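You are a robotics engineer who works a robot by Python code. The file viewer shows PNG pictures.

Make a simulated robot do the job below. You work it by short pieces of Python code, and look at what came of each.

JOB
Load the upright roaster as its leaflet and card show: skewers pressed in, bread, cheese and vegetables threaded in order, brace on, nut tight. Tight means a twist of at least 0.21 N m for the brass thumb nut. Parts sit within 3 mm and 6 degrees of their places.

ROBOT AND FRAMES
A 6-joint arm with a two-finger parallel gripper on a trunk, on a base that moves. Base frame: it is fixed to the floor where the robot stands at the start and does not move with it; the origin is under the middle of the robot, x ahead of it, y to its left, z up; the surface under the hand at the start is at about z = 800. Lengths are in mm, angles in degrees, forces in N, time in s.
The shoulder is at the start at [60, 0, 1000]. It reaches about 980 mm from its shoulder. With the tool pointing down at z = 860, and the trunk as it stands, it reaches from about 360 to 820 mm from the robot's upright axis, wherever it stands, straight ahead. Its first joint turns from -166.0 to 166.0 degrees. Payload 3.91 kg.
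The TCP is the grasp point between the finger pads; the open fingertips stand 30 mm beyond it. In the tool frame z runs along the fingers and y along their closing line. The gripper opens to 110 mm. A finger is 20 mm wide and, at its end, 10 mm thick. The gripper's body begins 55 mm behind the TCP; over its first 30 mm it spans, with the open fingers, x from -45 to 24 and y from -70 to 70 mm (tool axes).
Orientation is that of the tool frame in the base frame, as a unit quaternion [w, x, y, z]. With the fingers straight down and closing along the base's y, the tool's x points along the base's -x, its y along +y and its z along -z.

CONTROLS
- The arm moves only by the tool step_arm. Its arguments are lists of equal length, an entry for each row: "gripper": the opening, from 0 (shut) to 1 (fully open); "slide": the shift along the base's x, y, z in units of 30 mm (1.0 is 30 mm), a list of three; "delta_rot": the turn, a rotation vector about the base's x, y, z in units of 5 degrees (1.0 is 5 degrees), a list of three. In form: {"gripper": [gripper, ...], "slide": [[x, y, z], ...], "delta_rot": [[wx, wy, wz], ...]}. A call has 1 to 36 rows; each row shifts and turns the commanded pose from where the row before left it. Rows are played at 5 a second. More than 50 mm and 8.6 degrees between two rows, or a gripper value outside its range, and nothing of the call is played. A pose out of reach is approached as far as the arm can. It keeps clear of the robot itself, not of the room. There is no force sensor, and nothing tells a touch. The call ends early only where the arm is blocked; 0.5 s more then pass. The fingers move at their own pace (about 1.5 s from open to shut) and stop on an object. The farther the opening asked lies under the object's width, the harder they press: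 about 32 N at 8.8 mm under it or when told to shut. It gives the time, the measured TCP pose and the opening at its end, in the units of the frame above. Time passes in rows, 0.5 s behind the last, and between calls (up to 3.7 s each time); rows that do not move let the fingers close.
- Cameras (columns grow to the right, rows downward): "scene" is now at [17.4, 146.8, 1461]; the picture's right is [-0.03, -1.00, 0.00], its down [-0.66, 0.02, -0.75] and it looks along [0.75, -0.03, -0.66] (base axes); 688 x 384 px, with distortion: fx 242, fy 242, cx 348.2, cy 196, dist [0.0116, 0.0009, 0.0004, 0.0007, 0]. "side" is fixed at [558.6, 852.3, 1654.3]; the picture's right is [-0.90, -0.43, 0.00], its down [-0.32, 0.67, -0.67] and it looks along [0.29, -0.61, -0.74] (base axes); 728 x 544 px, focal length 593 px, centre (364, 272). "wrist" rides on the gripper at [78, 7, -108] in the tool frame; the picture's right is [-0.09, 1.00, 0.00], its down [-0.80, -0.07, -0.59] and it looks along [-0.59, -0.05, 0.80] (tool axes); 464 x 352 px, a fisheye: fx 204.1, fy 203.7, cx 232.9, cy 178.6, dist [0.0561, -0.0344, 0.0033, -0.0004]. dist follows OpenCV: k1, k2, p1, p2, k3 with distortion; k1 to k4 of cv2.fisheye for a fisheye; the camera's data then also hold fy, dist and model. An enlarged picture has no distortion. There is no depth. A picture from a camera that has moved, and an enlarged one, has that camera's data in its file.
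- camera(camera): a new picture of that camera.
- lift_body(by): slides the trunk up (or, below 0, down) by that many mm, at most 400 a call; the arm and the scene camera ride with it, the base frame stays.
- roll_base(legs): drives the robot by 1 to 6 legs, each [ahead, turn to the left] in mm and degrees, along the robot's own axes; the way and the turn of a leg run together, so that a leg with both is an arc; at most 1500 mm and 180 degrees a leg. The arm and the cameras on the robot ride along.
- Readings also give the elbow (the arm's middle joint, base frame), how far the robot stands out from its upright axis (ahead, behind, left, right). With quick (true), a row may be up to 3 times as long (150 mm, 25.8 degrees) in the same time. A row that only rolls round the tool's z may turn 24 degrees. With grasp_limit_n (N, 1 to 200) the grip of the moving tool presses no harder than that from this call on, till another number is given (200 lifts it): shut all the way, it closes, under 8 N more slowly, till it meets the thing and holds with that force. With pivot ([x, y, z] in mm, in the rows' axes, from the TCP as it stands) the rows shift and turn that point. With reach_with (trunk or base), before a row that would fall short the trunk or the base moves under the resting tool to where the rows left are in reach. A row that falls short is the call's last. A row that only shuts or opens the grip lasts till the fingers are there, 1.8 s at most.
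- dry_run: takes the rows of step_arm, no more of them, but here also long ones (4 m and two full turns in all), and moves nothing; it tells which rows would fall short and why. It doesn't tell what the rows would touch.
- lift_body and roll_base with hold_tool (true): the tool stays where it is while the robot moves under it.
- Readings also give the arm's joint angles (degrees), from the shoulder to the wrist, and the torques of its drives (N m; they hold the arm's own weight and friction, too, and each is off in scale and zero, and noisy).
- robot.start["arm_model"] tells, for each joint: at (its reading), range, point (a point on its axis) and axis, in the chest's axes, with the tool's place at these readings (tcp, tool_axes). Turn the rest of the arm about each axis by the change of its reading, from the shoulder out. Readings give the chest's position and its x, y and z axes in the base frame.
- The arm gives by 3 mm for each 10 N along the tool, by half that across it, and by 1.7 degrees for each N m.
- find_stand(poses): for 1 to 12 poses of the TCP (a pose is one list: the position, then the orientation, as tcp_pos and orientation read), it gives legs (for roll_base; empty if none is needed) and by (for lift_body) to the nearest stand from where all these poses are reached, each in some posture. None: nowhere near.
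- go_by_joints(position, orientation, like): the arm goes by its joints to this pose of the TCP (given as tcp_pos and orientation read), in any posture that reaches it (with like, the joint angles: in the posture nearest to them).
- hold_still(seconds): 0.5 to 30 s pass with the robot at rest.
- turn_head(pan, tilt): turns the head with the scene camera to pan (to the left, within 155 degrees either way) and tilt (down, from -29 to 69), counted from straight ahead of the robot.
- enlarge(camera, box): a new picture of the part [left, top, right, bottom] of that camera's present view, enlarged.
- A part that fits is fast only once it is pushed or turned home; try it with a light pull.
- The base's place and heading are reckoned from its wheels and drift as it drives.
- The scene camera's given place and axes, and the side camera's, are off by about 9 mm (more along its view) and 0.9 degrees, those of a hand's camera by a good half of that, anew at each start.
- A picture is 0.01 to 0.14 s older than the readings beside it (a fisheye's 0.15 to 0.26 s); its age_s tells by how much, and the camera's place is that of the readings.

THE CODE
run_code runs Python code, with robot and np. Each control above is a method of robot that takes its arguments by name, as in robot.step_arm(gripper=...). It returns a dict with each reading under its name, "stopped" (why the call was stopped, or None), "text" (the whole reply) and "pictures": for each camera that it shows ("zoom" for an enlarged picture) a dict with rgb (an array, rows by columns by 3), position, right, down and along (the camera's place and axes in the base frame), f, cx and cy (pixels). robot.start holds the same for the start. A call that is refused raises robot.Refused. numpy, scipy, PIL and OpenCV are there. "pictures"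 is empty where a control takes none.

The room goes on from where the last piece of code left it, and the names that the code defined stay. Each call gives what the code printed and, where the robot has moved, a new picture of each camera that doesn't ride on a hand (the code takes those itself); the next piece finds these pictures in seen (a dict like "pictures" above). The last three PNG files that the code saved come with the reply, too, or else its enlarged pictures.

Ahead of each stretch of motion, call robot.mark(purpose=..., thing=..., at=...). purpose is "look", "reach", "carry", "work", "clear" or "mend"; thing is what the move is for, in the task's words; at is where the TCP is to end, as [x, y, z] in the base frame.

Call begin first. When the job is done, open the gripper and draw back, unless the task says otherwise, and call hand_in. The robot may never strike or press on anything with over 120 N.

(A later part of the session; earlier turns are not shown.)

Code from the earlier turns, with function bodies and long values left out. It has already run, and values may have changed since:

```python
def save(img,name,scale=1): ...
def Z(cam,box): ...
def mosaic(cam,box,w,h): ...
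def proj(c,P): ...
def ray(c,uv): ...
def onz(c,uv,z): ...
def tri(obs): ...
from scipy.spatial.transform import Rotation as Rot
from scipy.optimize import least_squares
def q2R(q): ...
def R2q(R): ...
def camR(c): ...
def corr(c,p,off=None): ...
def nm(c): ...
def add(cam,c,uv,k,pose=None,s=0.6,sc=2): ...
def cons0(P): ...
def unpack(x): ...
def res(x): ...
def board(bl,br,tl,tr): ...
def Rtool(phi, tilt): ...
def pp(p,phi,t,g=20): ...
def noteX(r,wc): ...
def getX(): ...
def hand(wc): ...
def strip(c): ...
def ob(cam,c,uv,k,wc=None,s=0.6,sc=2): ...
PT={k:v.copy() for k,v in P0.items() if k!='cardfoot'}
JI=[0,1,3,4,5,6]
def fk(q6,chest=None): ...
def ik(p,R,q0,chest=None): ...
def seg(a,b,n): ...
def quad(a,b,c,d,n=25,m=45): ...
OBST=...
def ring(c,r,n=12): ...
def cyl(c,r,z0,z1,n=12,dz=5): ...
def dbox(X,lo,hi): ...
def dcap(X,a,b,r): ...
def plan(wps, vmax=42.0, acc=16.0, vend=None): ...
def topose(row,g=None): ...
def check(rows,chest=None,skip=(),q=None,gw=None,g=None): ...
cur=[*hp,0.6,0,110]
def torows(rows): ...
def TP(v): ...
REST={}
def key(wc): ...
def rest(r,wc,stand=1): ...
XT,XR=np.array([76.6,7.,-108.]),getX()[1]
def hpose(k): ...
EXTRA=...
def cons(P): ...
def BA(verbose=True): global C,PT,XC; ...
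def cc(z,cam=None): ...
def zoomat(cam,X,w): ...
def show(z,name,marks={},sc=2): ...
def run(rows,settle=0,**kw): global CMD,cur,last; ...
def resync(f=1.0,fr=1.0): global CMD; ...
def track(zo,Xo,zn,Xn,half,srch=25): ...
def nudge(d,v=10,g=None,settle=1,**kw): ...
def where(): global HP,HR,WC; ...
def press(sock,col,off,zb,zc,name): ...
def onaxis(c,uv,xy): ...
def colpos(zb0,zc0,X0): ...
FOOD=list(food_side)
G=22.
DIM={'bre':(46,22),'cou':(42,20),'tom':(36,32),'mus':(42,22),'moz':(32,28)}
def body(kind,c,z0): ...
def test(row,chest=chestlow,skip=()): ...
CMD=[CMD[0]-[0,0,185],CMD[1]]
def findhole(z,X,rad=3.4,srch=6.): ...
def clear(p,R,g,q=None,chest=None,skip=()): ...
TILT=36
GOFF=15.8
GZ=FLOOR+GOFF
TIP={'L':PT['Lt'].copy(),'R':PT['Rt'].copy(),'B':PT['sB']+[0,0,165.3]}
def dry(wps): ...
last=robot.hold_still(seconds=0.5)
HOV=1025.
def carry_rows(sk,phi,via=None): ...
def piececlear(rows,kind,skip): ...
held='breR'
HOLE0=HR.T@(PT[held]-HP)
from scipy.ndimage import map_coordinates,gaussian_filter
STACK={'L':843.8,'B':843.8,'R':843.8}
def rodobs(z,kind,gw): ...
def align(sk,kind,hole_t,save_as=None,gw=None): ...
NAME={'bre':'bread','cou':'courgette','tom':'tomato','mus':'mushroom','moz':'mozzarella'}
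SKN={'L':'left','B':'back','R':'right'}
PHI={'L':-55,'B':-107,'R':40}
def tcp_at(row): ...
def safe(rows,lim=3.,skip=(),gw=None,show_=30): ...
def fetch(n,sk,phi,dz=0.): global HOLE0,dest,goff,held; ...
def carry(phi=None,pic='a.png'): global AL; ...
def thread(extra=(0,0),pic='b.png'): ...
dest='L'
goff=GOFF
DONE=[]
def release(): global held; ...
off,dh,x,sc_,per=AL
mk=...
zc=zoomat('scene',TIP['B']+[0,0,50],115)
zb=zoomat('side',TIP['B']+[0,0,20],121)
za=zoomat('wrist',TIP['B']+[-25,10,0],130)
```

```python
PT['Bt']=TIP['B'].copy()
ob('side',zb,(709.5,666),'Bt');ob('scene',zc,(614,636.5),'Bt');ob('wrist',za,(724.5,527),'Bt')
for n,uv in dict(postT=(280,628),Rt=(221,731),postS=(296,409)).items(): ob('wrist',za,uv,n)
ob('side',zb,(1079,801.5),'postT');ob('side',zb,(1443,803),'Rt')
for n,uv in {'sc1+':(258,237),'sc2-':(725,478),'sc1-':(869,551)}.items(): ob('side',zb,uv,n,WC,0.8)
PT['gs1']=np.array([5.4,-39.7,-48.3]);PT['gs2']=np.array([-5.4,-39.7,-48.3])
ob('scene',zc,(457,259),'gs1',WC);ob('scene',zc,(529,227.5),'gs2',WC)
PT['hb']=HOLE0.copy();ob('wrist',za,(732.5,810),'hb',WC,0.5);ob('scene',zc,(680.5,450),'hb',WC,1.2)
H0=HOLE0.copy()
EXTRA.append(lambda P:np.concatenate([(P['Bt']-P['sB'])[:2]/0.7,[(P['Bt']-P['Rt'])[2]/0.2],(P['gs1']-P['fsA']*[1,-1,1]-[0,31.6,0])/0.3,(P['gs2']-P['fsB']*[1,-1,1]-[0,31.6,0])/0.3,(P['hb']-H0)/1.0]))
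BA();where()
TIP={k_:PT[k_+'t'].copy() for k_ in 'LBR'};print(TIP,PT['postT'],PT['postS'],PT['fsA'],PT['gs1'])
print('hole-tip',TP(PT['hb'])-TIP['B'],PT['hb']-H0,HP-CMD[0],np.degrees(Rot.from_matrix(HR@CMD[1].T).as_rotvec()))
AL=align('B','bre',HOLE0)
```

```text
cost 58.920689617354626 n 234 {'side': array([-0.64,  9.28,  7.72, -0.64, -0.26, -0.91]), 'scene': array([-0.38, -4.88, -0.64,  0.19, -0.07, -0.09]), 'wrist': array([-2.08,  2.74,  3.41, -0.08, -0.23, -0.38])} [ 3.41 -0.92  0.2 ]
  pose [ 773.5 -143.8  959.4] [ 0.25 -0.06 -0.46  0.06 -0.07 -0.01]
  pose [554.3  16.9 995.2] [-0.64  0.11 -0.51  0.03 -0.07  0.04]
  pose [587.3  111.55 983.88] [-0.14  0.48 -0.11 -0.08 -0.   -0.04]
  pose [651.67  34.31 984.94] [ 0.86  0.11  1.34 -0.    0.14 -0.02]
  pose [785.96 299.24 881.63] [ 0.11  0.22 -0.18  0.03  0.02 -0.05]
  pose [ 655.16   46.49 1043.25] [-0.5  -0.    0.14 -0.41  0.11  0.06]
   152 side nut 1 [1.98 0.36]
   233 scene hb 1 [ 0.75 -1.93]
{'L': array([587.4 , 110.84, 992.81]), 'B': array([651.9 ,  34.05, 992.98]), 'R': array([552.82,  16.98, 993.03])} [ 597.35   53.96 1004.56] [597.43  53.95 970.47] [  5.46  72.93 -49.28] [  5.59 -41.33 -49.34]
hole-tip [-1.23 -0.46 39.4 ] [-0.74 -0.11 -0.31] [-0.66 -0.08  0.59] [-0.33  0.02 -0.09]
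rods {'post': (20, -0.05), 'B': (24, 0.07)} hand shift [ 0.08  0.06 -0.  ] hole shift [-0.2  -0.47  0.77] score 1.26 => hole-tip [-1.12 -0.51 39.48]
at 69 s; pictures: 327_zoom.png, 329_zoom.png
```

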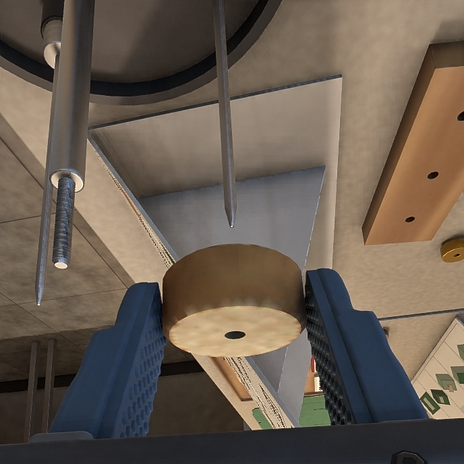

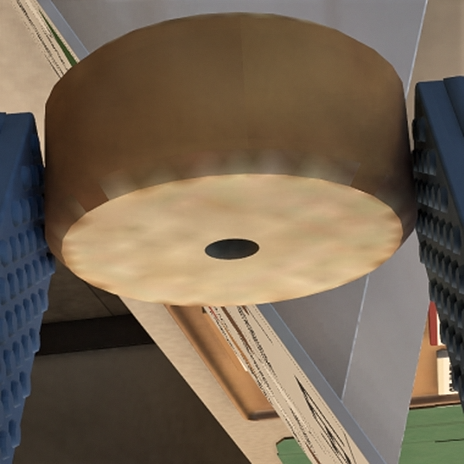

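```python
for k_,o in REST.items():
    if np.any(o['d']) and o['stand']==1:
        p,R=hpose(k_);Rc_=camR(o['wc'])@XR.T;pc_=o['wc']['position']-Rc_@XT;rd=o.get('read',(o['p'],o['R']))
        rv=lambda A:np.degrees(Rot.from_matrix(A@R.T).as_rotvec())
        print('cam',pc_-p,rv(Rc_),'read',rd[0]-p,rv(rd[1]),'cmd',*((o['cmd'][0]-p,rv(o['cmd'][1])) if 'cmd' in o else ()))
thread()
```

```text
cam [ 0.28  0.08 -0.8 ] [ 0.05 -0.12  0.06] read [ 0.95  0.23 -0.63] [ 0.12 -0.13  0.02] cmd
cam [0.28 0.47 1.86] [-0.05 -0.01  0.01] read [-0.41  0.1   0.27] [-0.06 -0.    0.02] cmd
cam [ 1.17 -0.28 -0.23] [-0.09  0.07 -0.13] read [-0.25  0.06  0.46] [-0.06  0.07  0.01] cmd
cam [-0.4   1.18  0.64] [-0.04 -0.06  0.13] read [ 0.64 -0.11  0.51] [-0.03  0.07 -0.04] cmd
cam [ 1.3   0.47 -0.39] [ 0.01 -0.02 -0.05] read [-0.55  0.57 -0.17] [ 0.09  0.05 -0.08] cmd [ 0.44 -0.93  0.23] [ 0.07 -0.07  0.21]
cam [-0.27  2.02 -1.06] [ 0.   -0.15  0.04] read [-1.23  0.58 -1.48] [ 0.01 -0.1   0.  ] cmd [-0.7  -0.41 -1.28] [-0.01 -0.21  0.04]
cam [ 0.32  1.32 -0.77] [-0.03  0.03  0.  ] read [ 0.43 -0.36  1.05] [ 0.08 -0.05  0.09] cmd [-0.34 -0.15 -0.2 ] [-0.18  0.03 -0.02]
cam [ 0.2   0.83 -0.85] [ 0.47 -0.3  -0.1 ] read [ 0.15 -0.19  0.91] [ 0.47 -0.17 -0.15] cmd [ 0.66  0.08 -0.59] [ 0.33 -0.02  0.09]
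   10 rows {'B': (8.9, 'box', 6)} 
t 71.8 hand [657.02  47.39 876.46] err [0.59 0.3  0.02] rot [ 0.1  -0.11 -0.18] grip 46.6 q [-6.2, 8.4, 0.0, 113.4, -33.4, 76.8, 127.2] tq [-1.26, -15.6, 0.4, -10.19, -0.58, 0.26, 0.08]
b.png h (230.4,247.2)
at 72 s; pictures: scene, side, b.png
```

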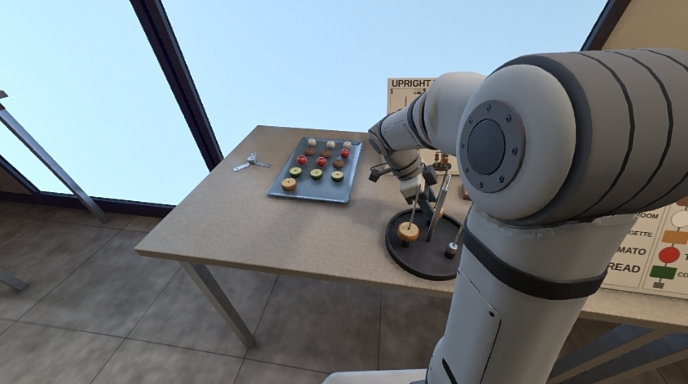

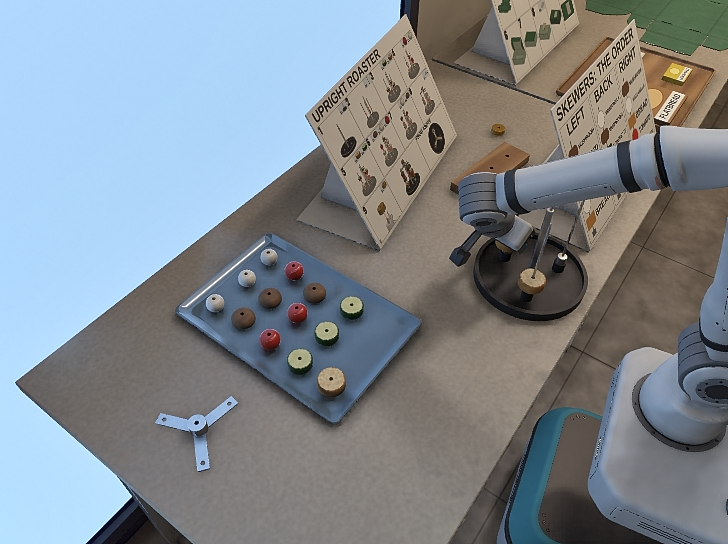

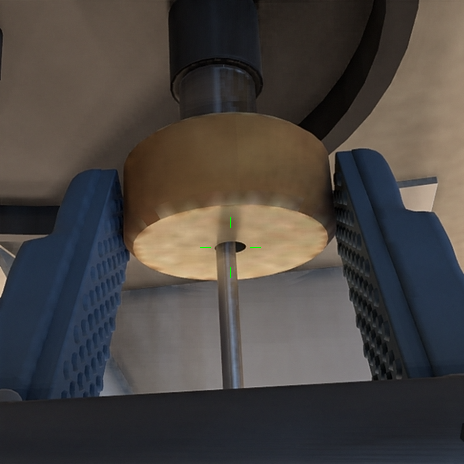

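```python
def align(sk,kind,hole_t,save_as=None,gw=None):
    gw=gw or last['grip_width'];hole=TP(hole_t)
    z=zoomat('wrist',hole-[0,0,25],170);c=cc(z);obs=rodobs(z,kind,gw)
    z2=zoomat('wrist',hole,78);h=findhole(z2,hole,srch=7)
    gp=TP([0,0,G]);cp=c['position']
    Xs=np.array([o[1] for o in obs]);N=np.array([o[2] for o in obs]);so=np.array([o[3] for o in obs]);nm_=[o[0] for o in obs]
    wt=np.array([1/((0.12 if a==sk else 0.3)*np.sqrt(max(1,nm_.count(a)/2))) for a in nm_])
    def f(x):
        Y=Xs+so[:,None]*N;Y=gp+x[:3]+(Y-gp)@Rot.from_rotvec(np.radians(x[3:])).as_matrix().T
        return np.concatenate([np.einsum('ij,ij->i',Y-Xs,N)*wt,x[:3]/0.6,x[3:]/0.15])
    s=least_squares(f,np.zeros(6),loss='soft_l1',f_scale=1.0);x=s.x
    per={a:(nm_.count(a),round(float(np.median(so[[b==a for b in nm_]])),2)) for a in set(nm_)}
    d=ray(cc(z2),h[0]);e1=np.cross(d,[0,0,1]);e1/=np.linalg.norm(e1);e2=np.cross(e1,d)
    A=np.array([e1,e2]);b=A@(cp-hole);Wm=np.diag([1,1,0.8]);dh=Wm@A.T@np.linalg.solve(A@Wm@A.T,b)
    est=hole+dh+x[:3];off=est-TIP[sk]
    print('   rods',per,'hand shift',x[:3],'hole shift',dh,'score',round(h[1],2),'=> hole-tip',off)
    if save_as: show(z,save_as,{'h':hole+dh,'t':TIP[sk]-x[:3]},1)
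    return off,dh,x,h[1],per
def carry(phi=None,pic='a.png'):
    global AL
    phi=PHI[dest] if phi is None else phi;t=TIP[dest];c=list(cur);c[5]=0;kind=held[:3];hov=HOV+goff-GOFF
    d=np.array(c[:2])-t[:2];d/=np.linalg.norm(d)
    wp=[c,[c[0],c[1],c[2]+75,c[3],TILT,0,55]]
    if dest=='R': wp+=[[*(t[:2]+d*190),1050,phi+(c[3]-phi)*0.4,TILT,0,80]]
    else: wp+=[[*(t[:2]+d*75),1045,phi+(c[3]-phi)*0.15,TILT,0,60]]
    wp+=[[t[0],t[1],1048,phi,TILT,0,14],[t[0],t[1],hov,phi,TILT,0]]
    rows=plan(wp);safe(rows,gw=last['grip_width'],show_=20);piececlear(rows,kind,('table','tray'))
    robot.mark(purpose='carry',thing=NAME[kind]+' onto the '+SKN[dest]+' skewer',at=tcp_at([t[0],t[1],STACK[dest]+goff,phi,TILT]))
    run(rows,settle=2)
    AL=align(dest,kind,HOLE0,pic)
release()
fetch('couR','R',15)
carry()
zb=zoomat('side',TP(HOLE0),121);show(zb,'c.png',{'h':TP(HOLE0)+AL[1]+AL[2][:3],'t':TIP['R']},1);print(findhole(zb,TP(HOLE0)))
```

```text
4 rows {'post': (8.7, 'finger', 0), 'B': (11.9, 'box', 0), 'onB1': (4.0, 'finger', 0)} 
t 73.4 hand [668.8   87.68 926.58] err [0.09 0.44 0.14] rot [ 0.1  -0.11 -0.18] grip 55.2 q [-11.3, 8.1, 0.0, 105.4, -31.0, 86.1, 126.6] tq [-1.47, -16.12, 0.46, -10.38, -0.56, 0.52, 0.04]
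   23 rows {'couM': (11.2, 'finger', 22), 'couR': (3.8, 'finger', 21), 'tray': (8.2, 'finger', 22)} 
t 79.4 hand [845.65 275.   835.87] err [-0.24  0.3  -0.03] rot [0.02 0.03 0.07] grip 42.4 q [-15.4, 17.9, 0.0, 107.4, -1.5, 18.7, 2.1] tq [-1.71, -20.26, 0.25, -10.18, 0.17, -0.66, 0.07]
   17 rows {'couM': (14.5, 'finger', 0), 'tray': (13.2, 'finger', 0)} 
  piece clearance {'R': 15.2}
t 83.5 hand [ 543.06    8.77 1042.77] err [ 0.14  0.1  -0.03] rot [-0.04 -0.    0.19] grip 42.4 q [44.6, -21.7, 0.0, 116.3, 35.9, 82.9, -88.2] tq [-1.8, -4.25, 0.43, -11.44, 1.12, -0.11, 0.06]
   rods {'L': (18, 0.25), 'R': (26, 0.27), 'B': (18, -0.1)} hand shift [-0.08 -0.33 -0.  ] hole shift [0.27 0.66 1.18] score 1.16 => hole-tip [ 0.67  0.27 37.03]
a.png h (237.5,335.8); t (232.7,235.9)
c.png h (367.4,272.3); t (330.5,377.4)
(array([369.9 , 275.86]), 1.1727852821350098)
at 84 s; pictures: scene, side, a.png, c.png
```

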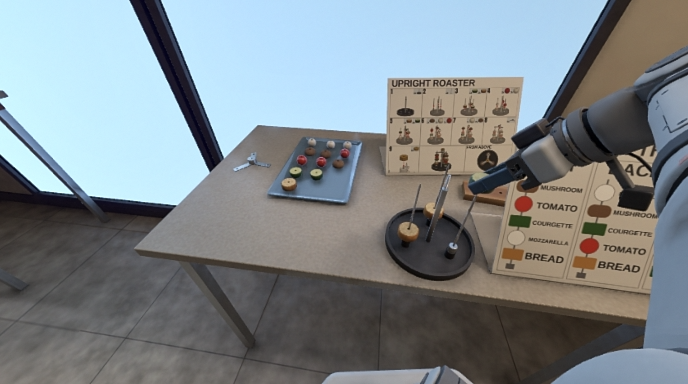

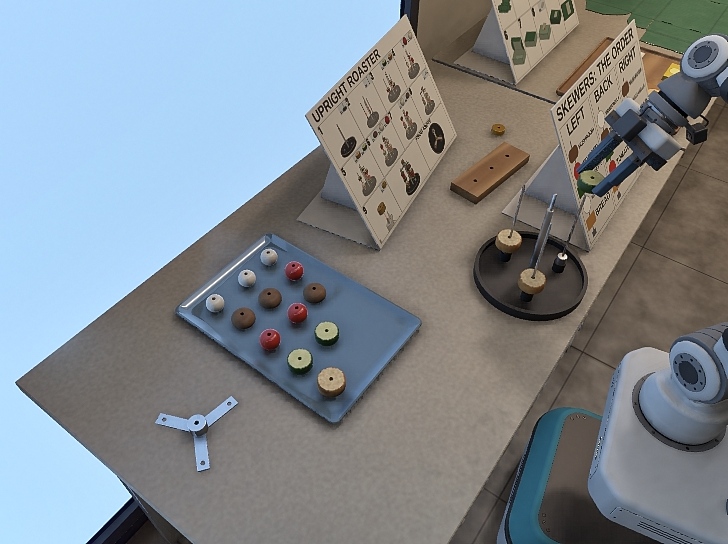

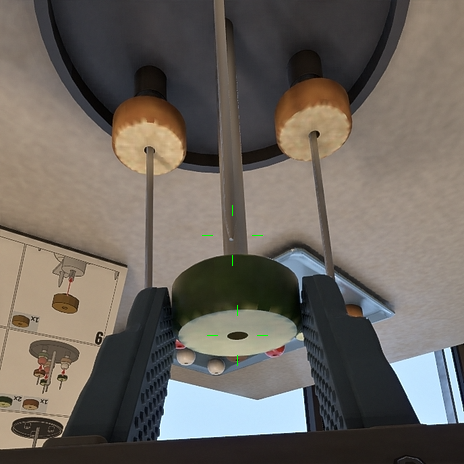

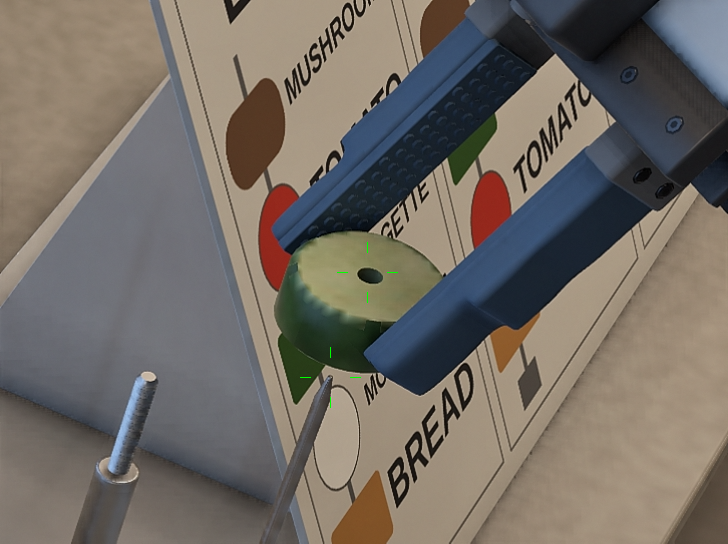

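```python
def fuse_side(pic=None):
    global AL
    off,dh,x,sc_,per=AL;est=TIP[dest]+off;z=zoomat('side',est,121);h=findhole(z,est,srch=4)
    if pic: show(z,pic,{'h':est},1)
    if h is None or h[1]<0.35: print('   side hole not found',h);return
    c=cc(z);d=ray(c,h[0]);Pm=np.eye(3)-np.outer(d,d);lat=HR[:,1];fw=np.cross(lat,[0,0,1])
    Ai=np.outer(lat,lat)/0.25**2+np.outer(fw,fw)/0.9**2+np.diag([0,0,1])/0.8**2
    X=np.linalg.solve(Ai+Pm/0.2**2,Ai@est+Pm@c['position']/0.2**2);AL=(X-TIP[dest],dh,x,sc_,per);print('   with side view',AL[0],round(h[1],2))
fuse_side()
thread()
```

```text
with side view [-0.24 -0.26 35.84] 1.17
   9 rows {'R': (8.4, 'box', 6)} 
t 85.7 hand [543.14   8.74 877.63] err [-0.02 -0.19 -0.4 ] rot [-0.02  0.    0.13] grip 42.4 q [44.4, -15.8, 0.0, 138.3, 41.8, 60.9, -106.3] tq [-1.93, -5.62, 0.36, -10.55, 0.88, 0.2, 0.1]
b.png h (233.6,247.9)
at 86 s; pictures: scene, side, b.png
```

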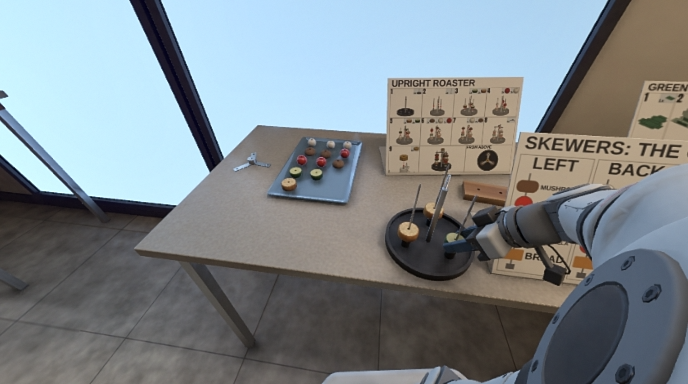

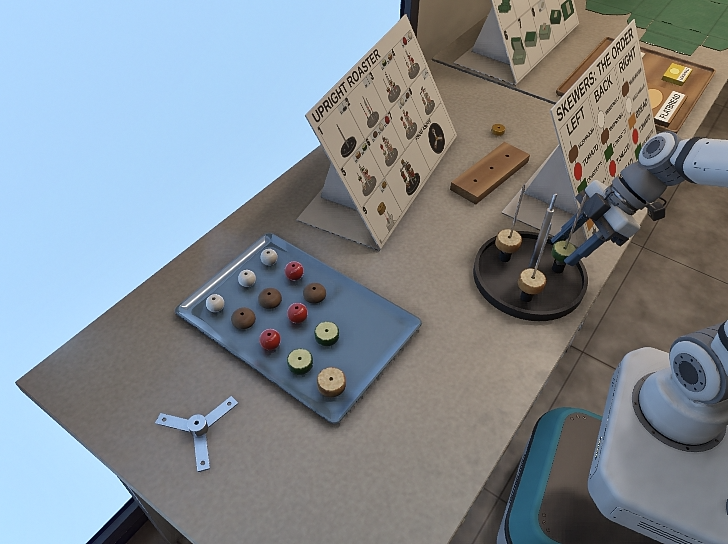

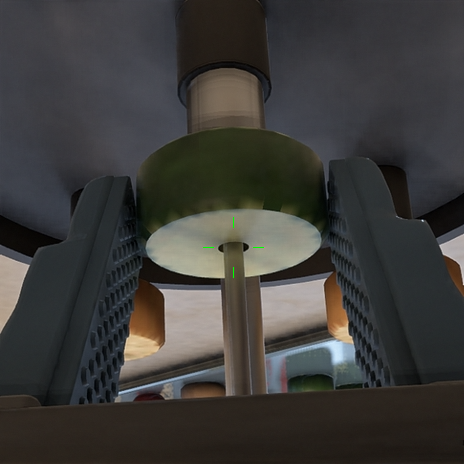

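```python
release()
fetch('tomR','R',10)
carry()
fuse_side('c.png')
```

```text
7 rows {'R': (9.5, 'box', 0), 'onR2': (4.5, 'finger', 0)} 
t 87.9 hand [ 535.65    2.8  1047.65] err [ 0.15  0.3  -0.15] rot [-0.1   0.04  0.12] grip 51.5 q [46.5, -21.7, 0.0, 115.5, 35.8, 84.7, -89.2] tq [-1.76, -3.15, 0.21, -10.88, 1.25, 0.02, 0.03]
   19 rows {'musM': (15.1, 'finger', 18), 'tomR': (3.8, 'finger', 17), 'musR': (14.0, 'finger', 18), 'tray': (9.6, 'finger', 18)} 
t 93.2 hand [977.98 250.55 835.78] err [-0.38  0.19 -0.12] rot [ 0.09 -0.01 -0.03] grip 35.4 q [-10.7, 34.2, 0.0, 81.1, -1.3, 28.7, 2.3] tq [-1.65, -27.67, 0.41, -11.89, 0.18, -0.79, 0.05]
   19 rows {'musR': (16.5, 'finger', 0), 'tray': (14.9, 'finger', 0)} 
  piece clearance {'R': 15.2, 'musR': 22.2}
t 97.6 hand [ 542.76    8.62 1042.41] err [-0.16 -0.05 -0.39] rot [-0.02  0.19 -0.08] grip 35.6 q [44.6, -21.7, 0.0, 116.3, 35.9, 82.9, -87.8] tq [-1.83, -3.65, 0.32, -11.32, 1.04, -0.11, 0.09]
   rods {'L': (17, 0.4), 'R': (19, -3.05), 'B': (17, 0.5)} hand shift [ 1.59 -2.99 -0.  ] hole shift [-0.01  0.36  0.5 ] score 1.49 => hole-tip [ 1.84 -2.68 48.15]
a.png h (236.9,331.0); t (238.9,194.8)
c.png h (365.6,274.1)
   with side view [-0.81 -4.25 44.92] 1.17
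at 98 s; pictures: scene, side, a.png, c.png
```

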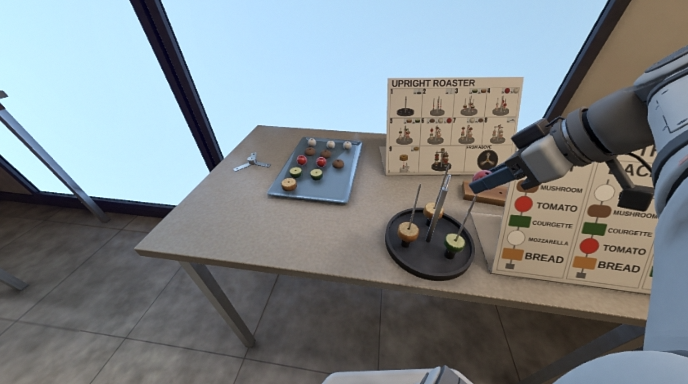

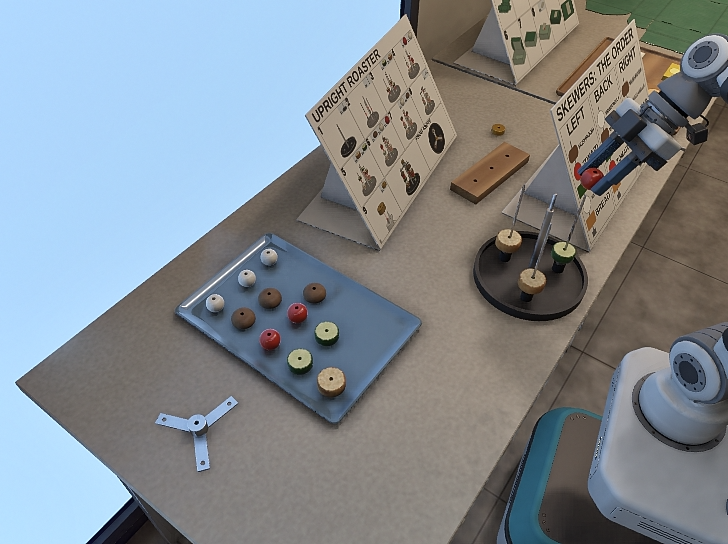

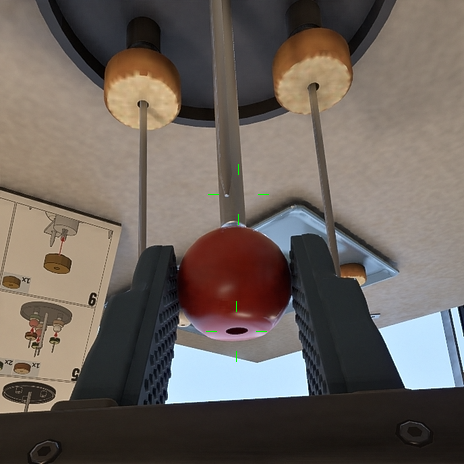

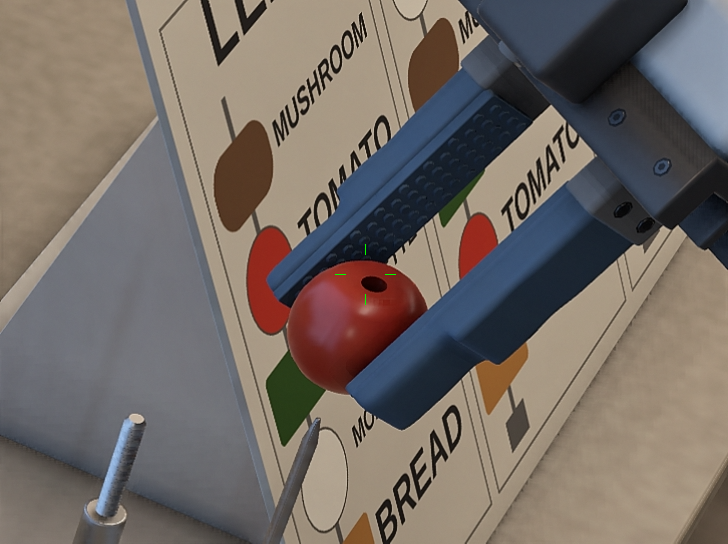

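```python
def rodobs(z,kind,gw,span=1.7):
    c=cc(z);img=gaussian_filter(z['rgb'].astype(np.float32),(0.6,0.6,0));H,W_=img.shape[:2];obs=[]
    L=[(k_,TIP[k_],2.0,STACK[k_]+10,982) for k_ in TIP]+[('post',PT['postT'],6.0,max(STACK.values())+20,964)]
    cp=c['position'];gp=TP([0,0,G])
    for name,t,r,z0,z1 in L:
        for zz in np.arange(z1,z0,-2.5):
            X=np.array([t[0],t[1],zz]);v=X-cp
            pts=cp+np.linspace(0.1,0.97,60)[:,None]*v;Lc=(pts-HP)@HR;A=Lc.copy();A[:,1]=abs(A[:,1])
            if dbox(A,[-11,gw/2,-55],[12,gw/2+16,30]).min()<r+2 or dbox(Lc,[-24,-56,-105],[24,56,-55]).min()<3: continue
            if kind:
                d,h=DIM[kind]
                if np.hypot(np.maximum(np.linalg.norm(pts[:,:2]-gp[:2],axis=1)-d/2,0),np.maximum(abs(pts[:,2]-(gp[2]-goff+h/2))-h/2,0)).min()<2: continue
            n=np.cross(v,[0,0,1]);n/=np.linalg.norm(n)
            if any(o[0]!=name and abs((o[1]-X)@n)<r+o[2]+3 and (o[1]-X)[:2]@v[:2]<0 for o in L): continue
            s=np.arange(-r-span,r+span+.01,0.05);U=np.array([proj(c,X+[0,0,dz]+s[:,None]*n) for dz in(-1.2,0,1.2)])
            if U.min()<3 or U[...,0].max()>W_-3 or U[...,1].max()>H-3: continue
            pr=np.stack([map_coordinates(img[...,ch],[U[...,1]-.5,U[...,0]-.5],order=1).mean(0) for ch in range(3)],1)
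            g=np.linalg.norm(np.gradient(pr,axis=0),axis=1);w=int(round(2*r/0.05));sc=np.sqrt(g[:-w]*g[w:]);i=sc.argmax()
            if sc[i]<0.2 or i<2 or i>len(sc)-3: continue
            obs.append((name,X,n,s[i]+r))
    return obs
AL=align(dest,'tom',HOLE0,'a.png');fuse_side('c.png')
```

```text
rods {'L': (30, 0.42), 'R': (30, 1.02), 'B': (29, 0.5)} hand shift [-0.48  0.99  0.  ] hole shift [-0.01  0.36  0.5 ] score 1.49 => hole-tip [-0.22  1.31 48.15]
a.png h (236.9,331.0); t (225.7,194.2)
c.png h (364.3,278.8)
   with side view [-1.04  0.71 48.18] 1.16
at 98 s; pictures: a.png, c.png
```

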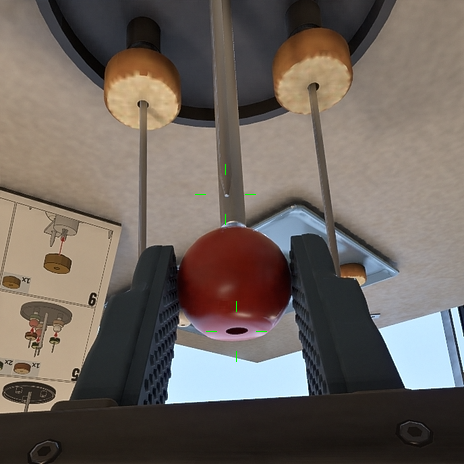

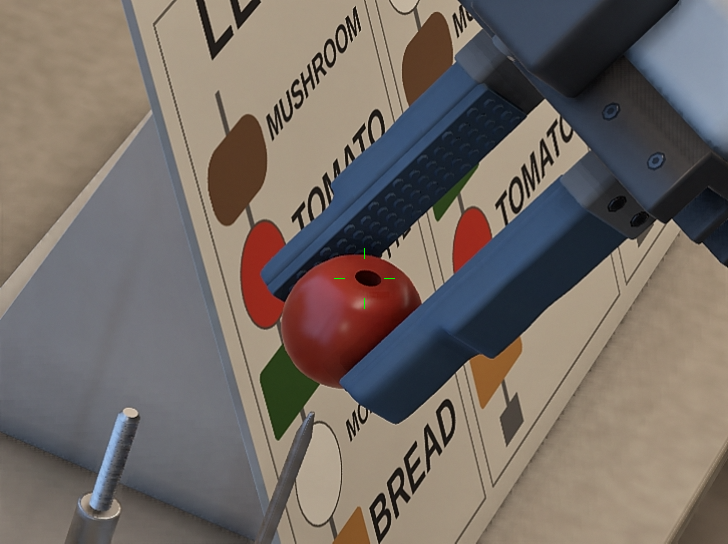

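```python
thread(extra=np.array([-0.15,0.15]))
release()
fetch('mozM','L',-22)
carry(phi=-52)
```

```text
9 rows {'R': (8.5, 'box', 7), 'onR2': (3.8, 'finger', 8)} 
t 99.9 hand [543.72   7.99 897.36] err [-0.09 -0.12 -0.33] rot [-0.02  0.19 -0.08] grip 35.6 q [44.4, -17.2, 0.0, 136.0, 40.5, 63.7, -103.2] tq [-1.43, -5.53, 0.19, -10.7, 0.93, 0.07, 0.09]
b.png h (233.2,237.6)
   7 rows {'R': (9.4, 'box', 0), 'onR2': (7.4, 'finger', 0), 'onR3': (3.6, 'finger', 0)} 
t 102.1 hand [ 536.49    1.48 1048.04] err [ 0.35 -0.21  0.24] rot [-0.06  0.24 -0.02] grip 44.4 q [46.6, -21.6, 0.0, 115.3, 35.8, 84.7, -88.9] tq [-1.49, -3.77, 0.2, -10.9, 1.28, -0.02, 0.02]
   23 rows {'mozM': (3.5, 'finger', 21), 'mozR': (16.3, 'finger', 22)} 
t 109.0 hand [1048.93  310.1   835.54] err [ 0.24 -0.26 -0.36] rot [ 0.1   0.14 -0.02] grip 30.0 q [-19.4, 53.3, 0.0, 45.9, -28.1, 55.9, 52.7] tq [-1.68, -33.43, 0.51, -10.98, -0.33, -0.53, 0.05]
   19 rows {} 
  piece clearance {'L': 15.2}
t 113.3 hand [ 579.43  121.02 1042.74] err [-0.01 -0.01 -0.06] rot [0.21 0.15 0.2 ] grip 30.2 q [-22.7, -21.4, 0.0, 116.1, -35.3, 77.3, 80.4] tq [-1.43, -4.61, 0.27, -11.5, -0.79, -0.23, 0.1]
   rods {'L': (34, -0.2), 'post': (20, -0.03), 'R': (31, -0.25)} hand shift [-0.16 -0.18  0.  ] hole shift [ 0.22 -0.56  1.29] score 1.34 => hole-tip [-0.01 -0.37 45.56]
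a.png h (235.9,335.1); t (229.7,208.3)
at 113 s; pictures: scene, side, b.png, a.png
```

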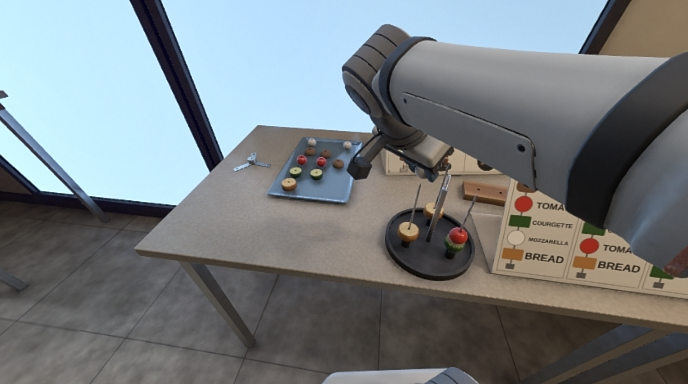

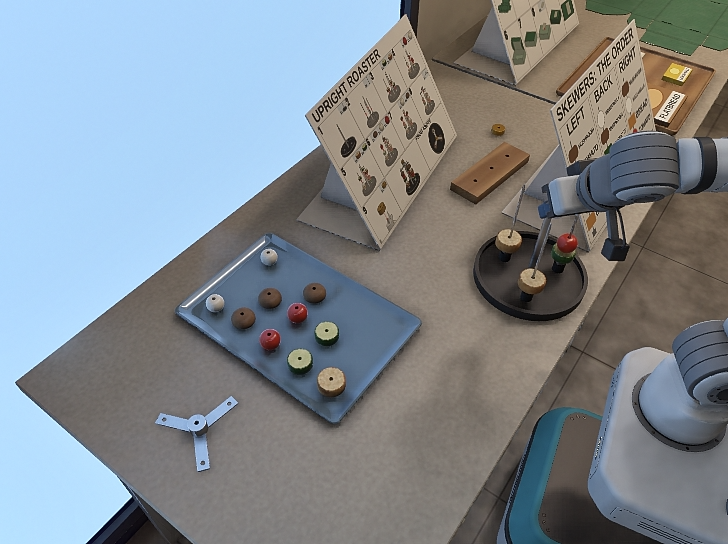

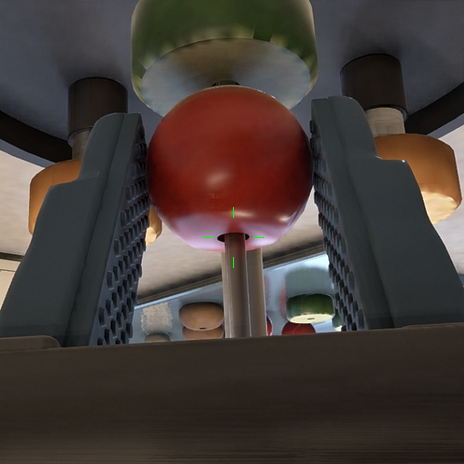

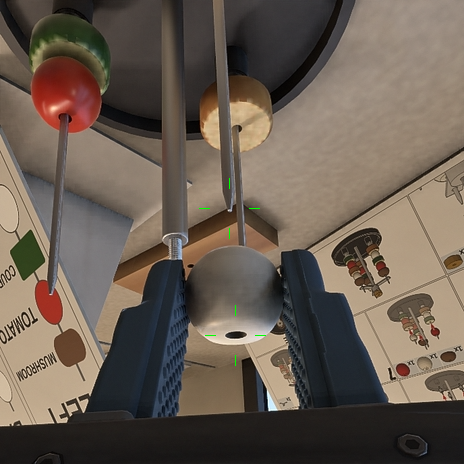

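```python
thread()
release()
fetch('tomM','B',-50)
carry()
```

```text
9 rows {'L': (8.7, 'box', 7), 'onL0': (2.6, 'finger', 8)} 
Traceback (most recent call last):
  File "code61", line 2, in <module>
    thread()
    ~~~~~~^^
  File "code51", line 54, in thread
    rows=plan(wp);safe(rows,gw=last['grip_width'],show_=12)
                  ~~~~^^^^^^^^^^^^^^^^^^^^^^^^^^^^^^^^^^^^^
  File "code51", line 13, in safe
    assert 'every row' in t and min(v[0] for v in best.values())>=lim,'path not clear'
           ^^^^^^^^^^^^^^^^^^^^^^^^^^^^^^^^^^^^^^^^^^^^^^^^^^^^^^^^^^
AssertionError: path not clear
at 113 s; pictures: scene, side
```

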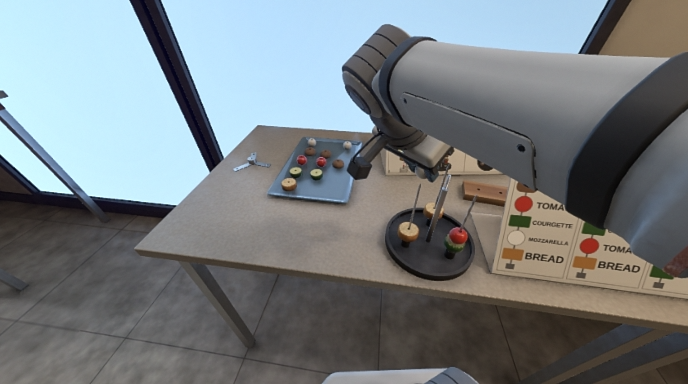

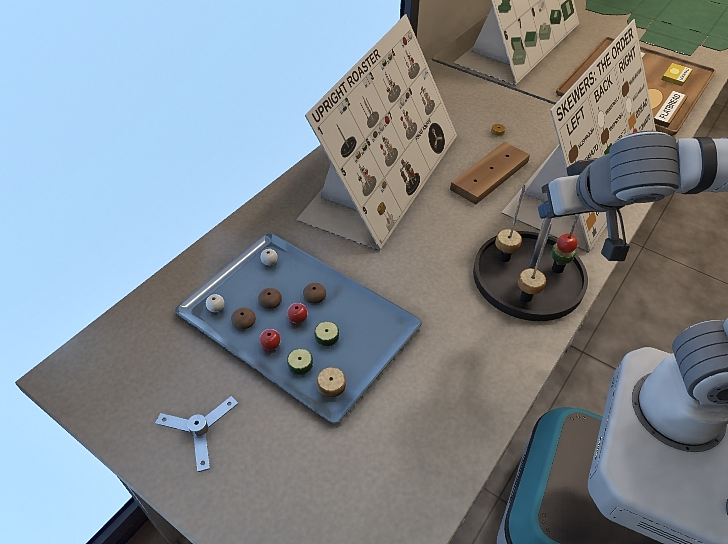

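```python
def thread(extra=(0,0),pic='b.png'):
    off,dh,x,sc_,per=AL;kind=held[:3];h=DIM[kind][1];t=list(cur);xy=np.array(t[:2])-off[:2]+extra
    assert np.linalg.norm(off[:2])<3 and sc_>0.3
    gap=off[2]-h;zend=t[2]-(gap+TIP[dest][2]-STACK[dest])+0.4
    wp=[t,[*xy,t[2]-gap+5,*t[3:6],0,12],[*xy,t[2]-gap-12,*t[3:6],0,12],[*xy,zend+7,*t[3:6],0,28],[*xy,zend,*t[3:6],0,9]]
    rows=plan(wp);safe(rows,lim=1.2,gw=last['grip_width'],show_=12)
    robot.mark(purpose='work',thing='thread the '+NAME[kind]+' down the '+SKN[dest]+' skewer',at=tcp_at(rows[-1]))
    run(rows)
    z=zoomat('wrist',TP(HOLE0),130);show(z,pic,{'h':TP(HOLE0)+dh},1)
thread()
release()
fetch('tomM','B',-50)
carry()
```

```text
9 rows {'L': (8.7, 'box', 7), 'onL0': (2.7, 'finger', 8)} 
t 115.6 hand [579.16 121.73 898.74] err [-0.28  0.33  0.11] rot [0.18 0.09 0.21] grip 30.2 q [-22.9, -17.1, 0.0, 135.7, -41.4, 58.6, 96.5] tq [-1.41, -4.73, 0.44, -10.67, -0.69, -0.01, 0.05]
b.png h (231.9,246.1)
   4 rows {'L': (11.5, 'box', 0), 'onL0': (6.4, 'finger', 0), 'onL4': (4.4, 'finger', 0)} 
t 117.2 hand [553.41 154.65 948.74] err [-0.18  0.15  0.11] rot [0.11 0.   0.02] grip 40.9 q [-32.1, -20.8, 0.0, 130.3, -37.9, 71.1, 97.5] tq [-1.34, -3.34, 0.41, -11.44, -0.61, 0.06, 0.02]
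   16 rows {'musM': (19.1, 'finger', 15), 'tomL': (10.0, 'finger', 15), 'tomM': (3.4, 'finger', 14), 'musR': (11.9, 'finger', 15), 'couM': (10.0, 'finger', 15)} 
t 122.4 hand [927.56 345.08 835.78] err [-0.24  0.35 -0.12] rot [ 0.04 -0.06  0.18] grip 33.7 q [-28.7, 43.7, 0.0, 64.1, -38.1, 69.0, 91.9] tq [-1.53, -29.41, 0.24, -11.09, -0.36, -0.02, 0.02]
   19 rows {'tomL': (15.0, 'finger', 0), 'musR': (14.3, 'finger', 0), 'couM': (13.3, 'finger', 0)} 
  piece clearance {'B': 15.2, 'musR': 19.9}
t 126.7 hand [ 655.51   46.53 1042.77] err [-0.17  0.12 -0.03] rot [-0.04 -0.13  0.14] grip 33.7 q [-6.3, 2.5, 0.0, 94.1, -33.1, 97.9, 113.3] tq [-1.6, -14.44, 0.39, -11.4, -0.64, 0.25, 0.06]
   rods {'post': (20, 0.25), 'B': (29, 0.1)} hand shift [ 0.01 -0.18 -0.  ] hole shift [ 0.08 -0.55  1.21] score 1.38 => hole-tip [-0.25 -1.01 49.3 ]
a.png h (237.5,333.6); t (229.1,192.5)
at 127 s; pictures: scene, side, b.png, a.png
```

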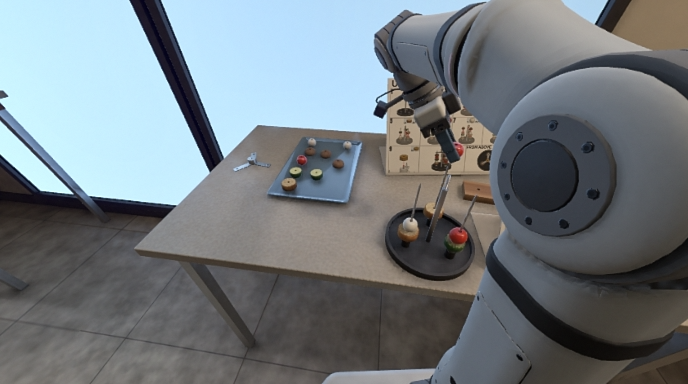

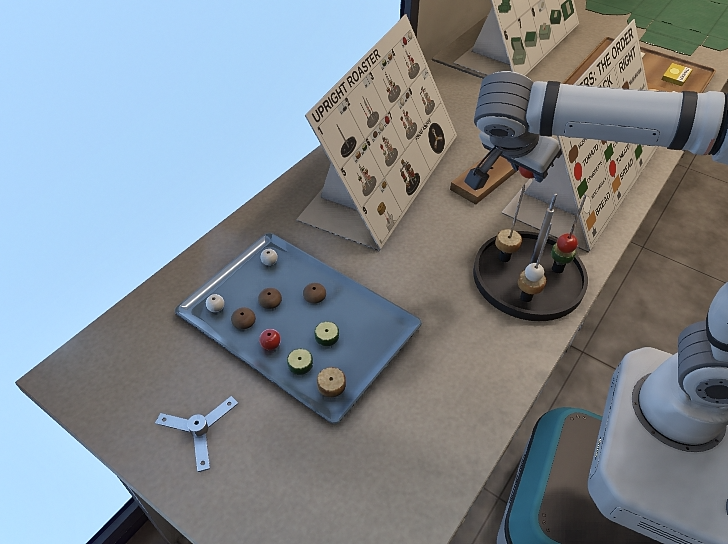

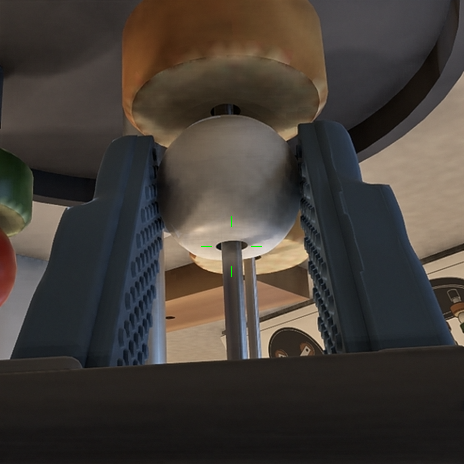

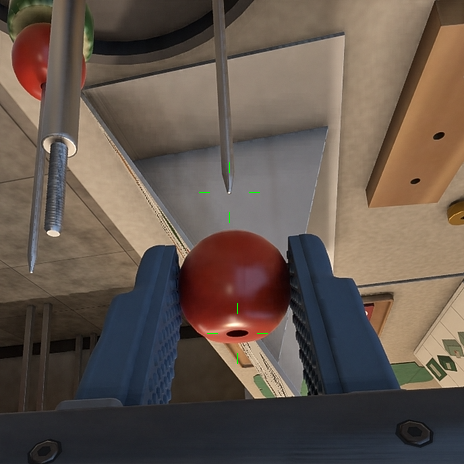

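```python
def fuse(cam,pic=None):
    global AL
    off,dh,x,sc_,per=AL;est=TIP[dest]+off;z=zoomat(cam,est,121 if cam=='side' else 115);h=findhole(z,est,srch=3)
    if pic: show(z,pic,{'h':est},1)
    if h is None or h[1]<0.45: print('   hole not found in',cam,h);return
    c=cc(z);d=ray(c,h[0]);Pm=np.eye(3)-np.outer(d,d);lat=HR[:,1];fw=np.cross(lat,[0,0,1])
    Ai=np.outer(lat,lat)/0.25**2+np.outer(fw,fw)/0.9**2+np.diag([0,0,1])/0.8**2
    X=np.linalg.solve(Ai+Pm/0.3**2,Ai@est+Pm@c['position']/0.3**2);AL=(X-TIP[dest],dh,x,sc_,per);print('   with',cam,AL[0],round(h[1],2))
fuse('scene','a.png')
zb=zoomat('side',PT['postT']-[0,0,130],130);show(zb,'b.png',{k_:np.array([*TIP[k_][:2],STACK[k_]]) for k_ in 'LBR'},2)
```

```text
a.png h (349.7,195.0)
   with scene [-0.43 -1.34 47.95] 1.1
b.png L (728.3,731.1); B (430.6,408.0); R (1100.6,403.6)
at 127 s; pictures: a.png, b.png
```

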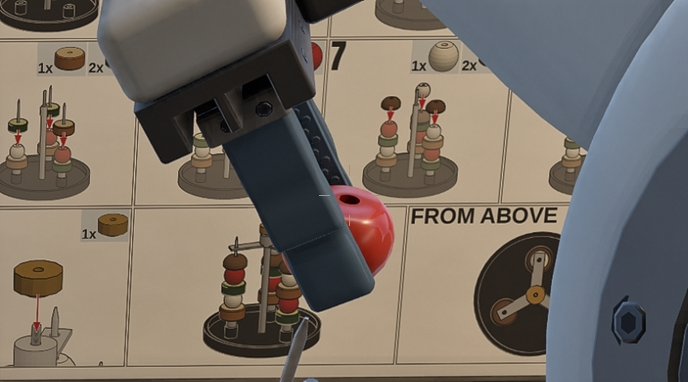

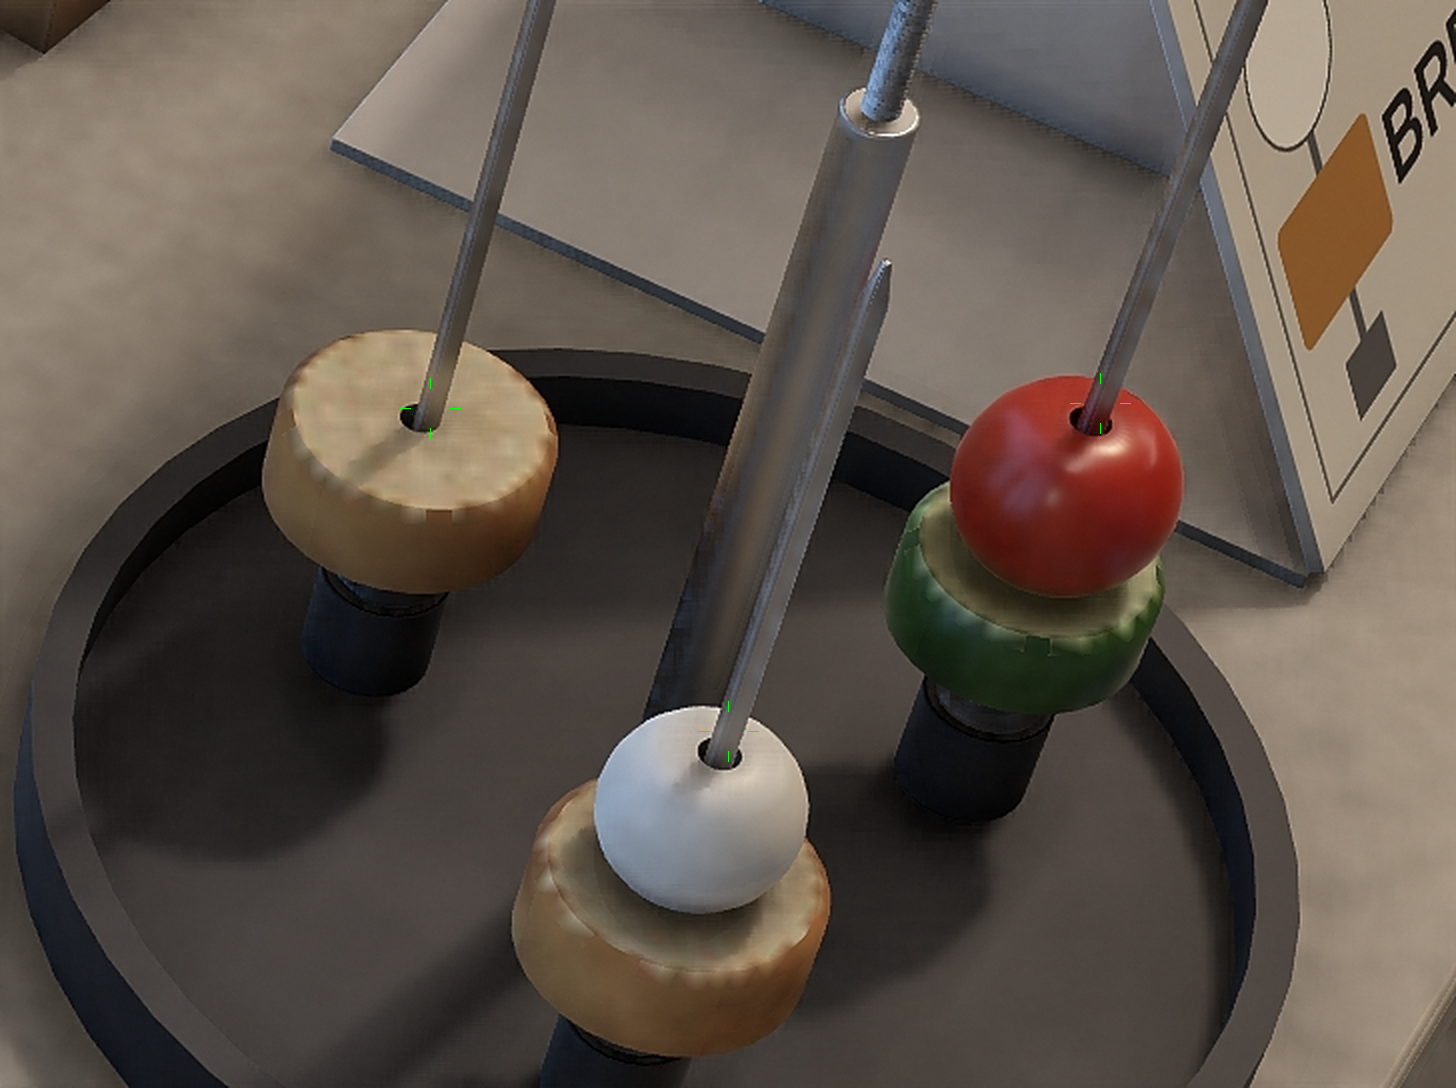

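```python
zc=zoomat('scene',PT['postT']-[0,0,130],115);show(zc,'a.png',{k_:np.array([*TIP[k_][:2],STACK[k_]-4]) for k_ in 'LBR'},2)
for k_,uv in dict(L=(720,753),B=(421,417),R=(1091,420)).items(): print(k_,onaxis(cc(zb),np.array(uv)/2,TIP[k_]),STACK[k_])
```

```text
a.png L (424.9,377.0); B (700.6,236.2); R (1002.1,504.0)
L [587.52 110.84 888.74] 893.8
B [653.02  34.18 863.31] 865.8
R [553.31  16.98 891.88] 895.8
at 127 s; pictures: a.png
```

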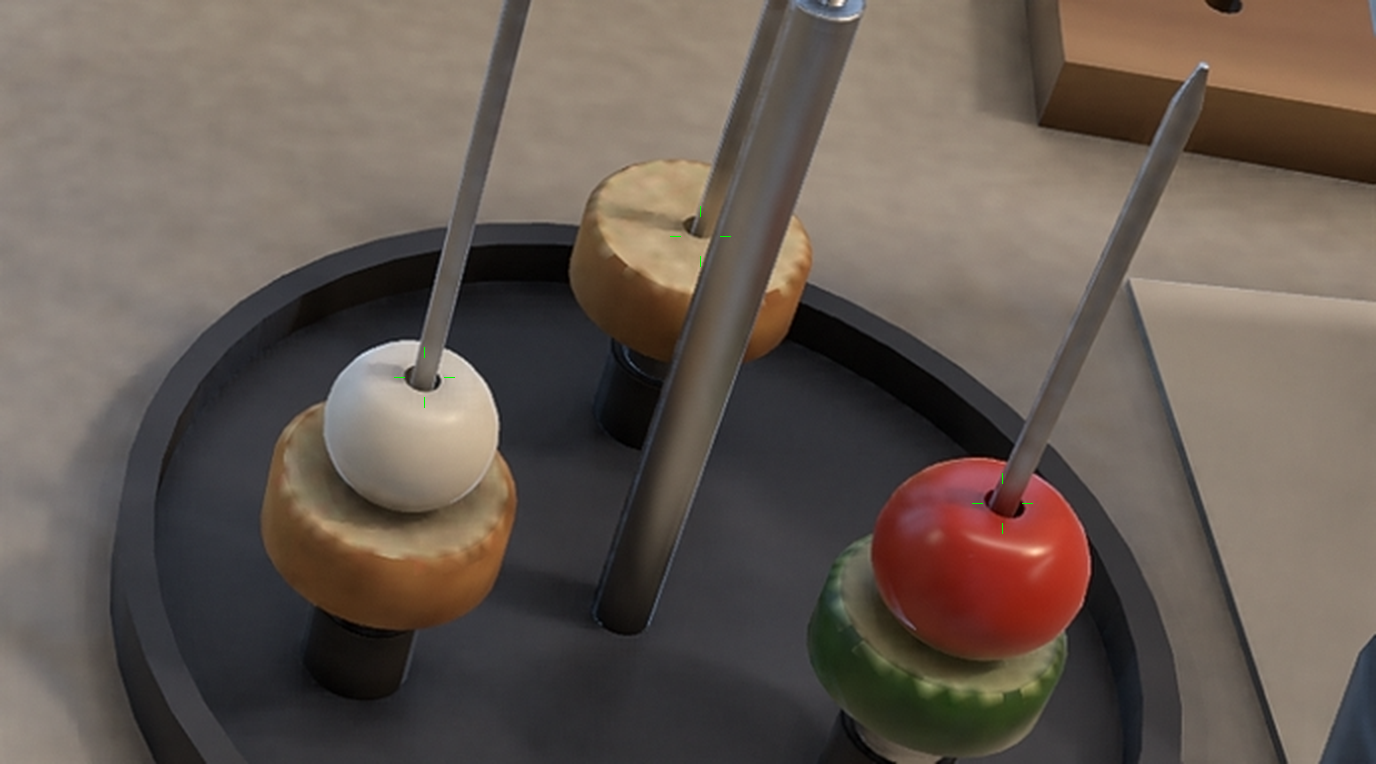

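```python
DIM={'bre':(46,20),'cou':(42,18),'tom':(35,30),'mus':(42,20),'moz':(31,26)}
FLOOR=804.2;GOFF=15.3;GZ=FLOOR+GOFF;goff=13.5
STACK={'L':843.8,'B':843.8,'R':843.8}
for i,(n,sk) in enumerate(DONE):
    OBST['on'+sk+str(i)]=body(n[:3],TIP[sk],STACK[sk]);STACK[sk]+=DIM[n[:3]][1]
for n in FOOD:
    if n in OBST: OBST[n]=body(n[:3],PT[n],FLOOR)
print(STACK)
AL=(np.array([-0.35,-1.2,48.6]),)+AL[1:]
thread()
release()
fetch('couM','B',-60)
carry()
fuse('scene')
```

```text
{'L': 889.8, 'B': 863.8, 'R': 891.8}
   9 rows {'B': (9.3, 'box', 7), 'onB1': (1.6, 'finger', 8)} 
t 129.0 hand [655.51  47.49 895.48] err [-0.52 -0.12  0.05] rot [-0.04 -0.13  0.14] grip 33.7 q [-6.4, 7.0, 0.0, 112.1, -33.3, 79.1, 125.6] tq [-1.54, -16.09, 0.38, -10.56, -0.55, 0.58, 0.05]
b.png h (234.0,241.3)
   4 rows {'onB1': (4.8, 'finger', 0), 'onB5': (4.5, 'finger', 0)} 
t 130.7 hand [668.19  87.97 945.24] err [-0.12  0.19 -0.19] rot [-0.06 -0.12  0.18] grip 43.8 q [-11.4, 7.2, 0.0, 103.6, -31.2, 88.5, 125.0] tq [-1.31, -15.72, 0.3, -10.73, -0.69, 0.49, 0.05]
   16 rows {'couL': (13.1, 'finger', 15), 'couM': (4.0, 'finger', 14)} 
t 135.3 hand [865.01 358.27 837.39] err [0.34 0.31 0.09] rot [0.23 0.1  0.09] grip 40.9 q [-32.5, 39.4, 0.0, 71.3, -37.2, 74.7, 104.7] tq [-1.7, -28.28, 0.48, -11.3, -0.79, 0.17, 0.1]
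   17 rows {'couL': (16.0, 'finger', 0)} 
  piece clearance {'B': 15.7}
t 139.2 hand [ 655.57   46.89 1042.92] err [-0.11  0.48  0.12] rot [ 0.17 -0.06  0.16] grip 40.9 q [-6.2, 2.5, 0.0, 93.9, -32.8, 98.0, 113.0] tq [-1.69, -13.77, 0.3, -10.92, -0.67, 0.27, 0.08]
   rods {'post': (21, -0.3), 'B': (32, -0.4)} hand shift [-0.35  0.03 -0.  ] hole shift [ 0.35 -0.41  0.51] score 1.38 => hole-tip [-0.57  0.11 35.05]
a.png h (237.3,334.9); t (233.9,242.3)
   hole not found in scene (array([350.41, 194.22]), 0.19360823929309845)
at 139 s; pictures: scene, side, b.png, a.png
```

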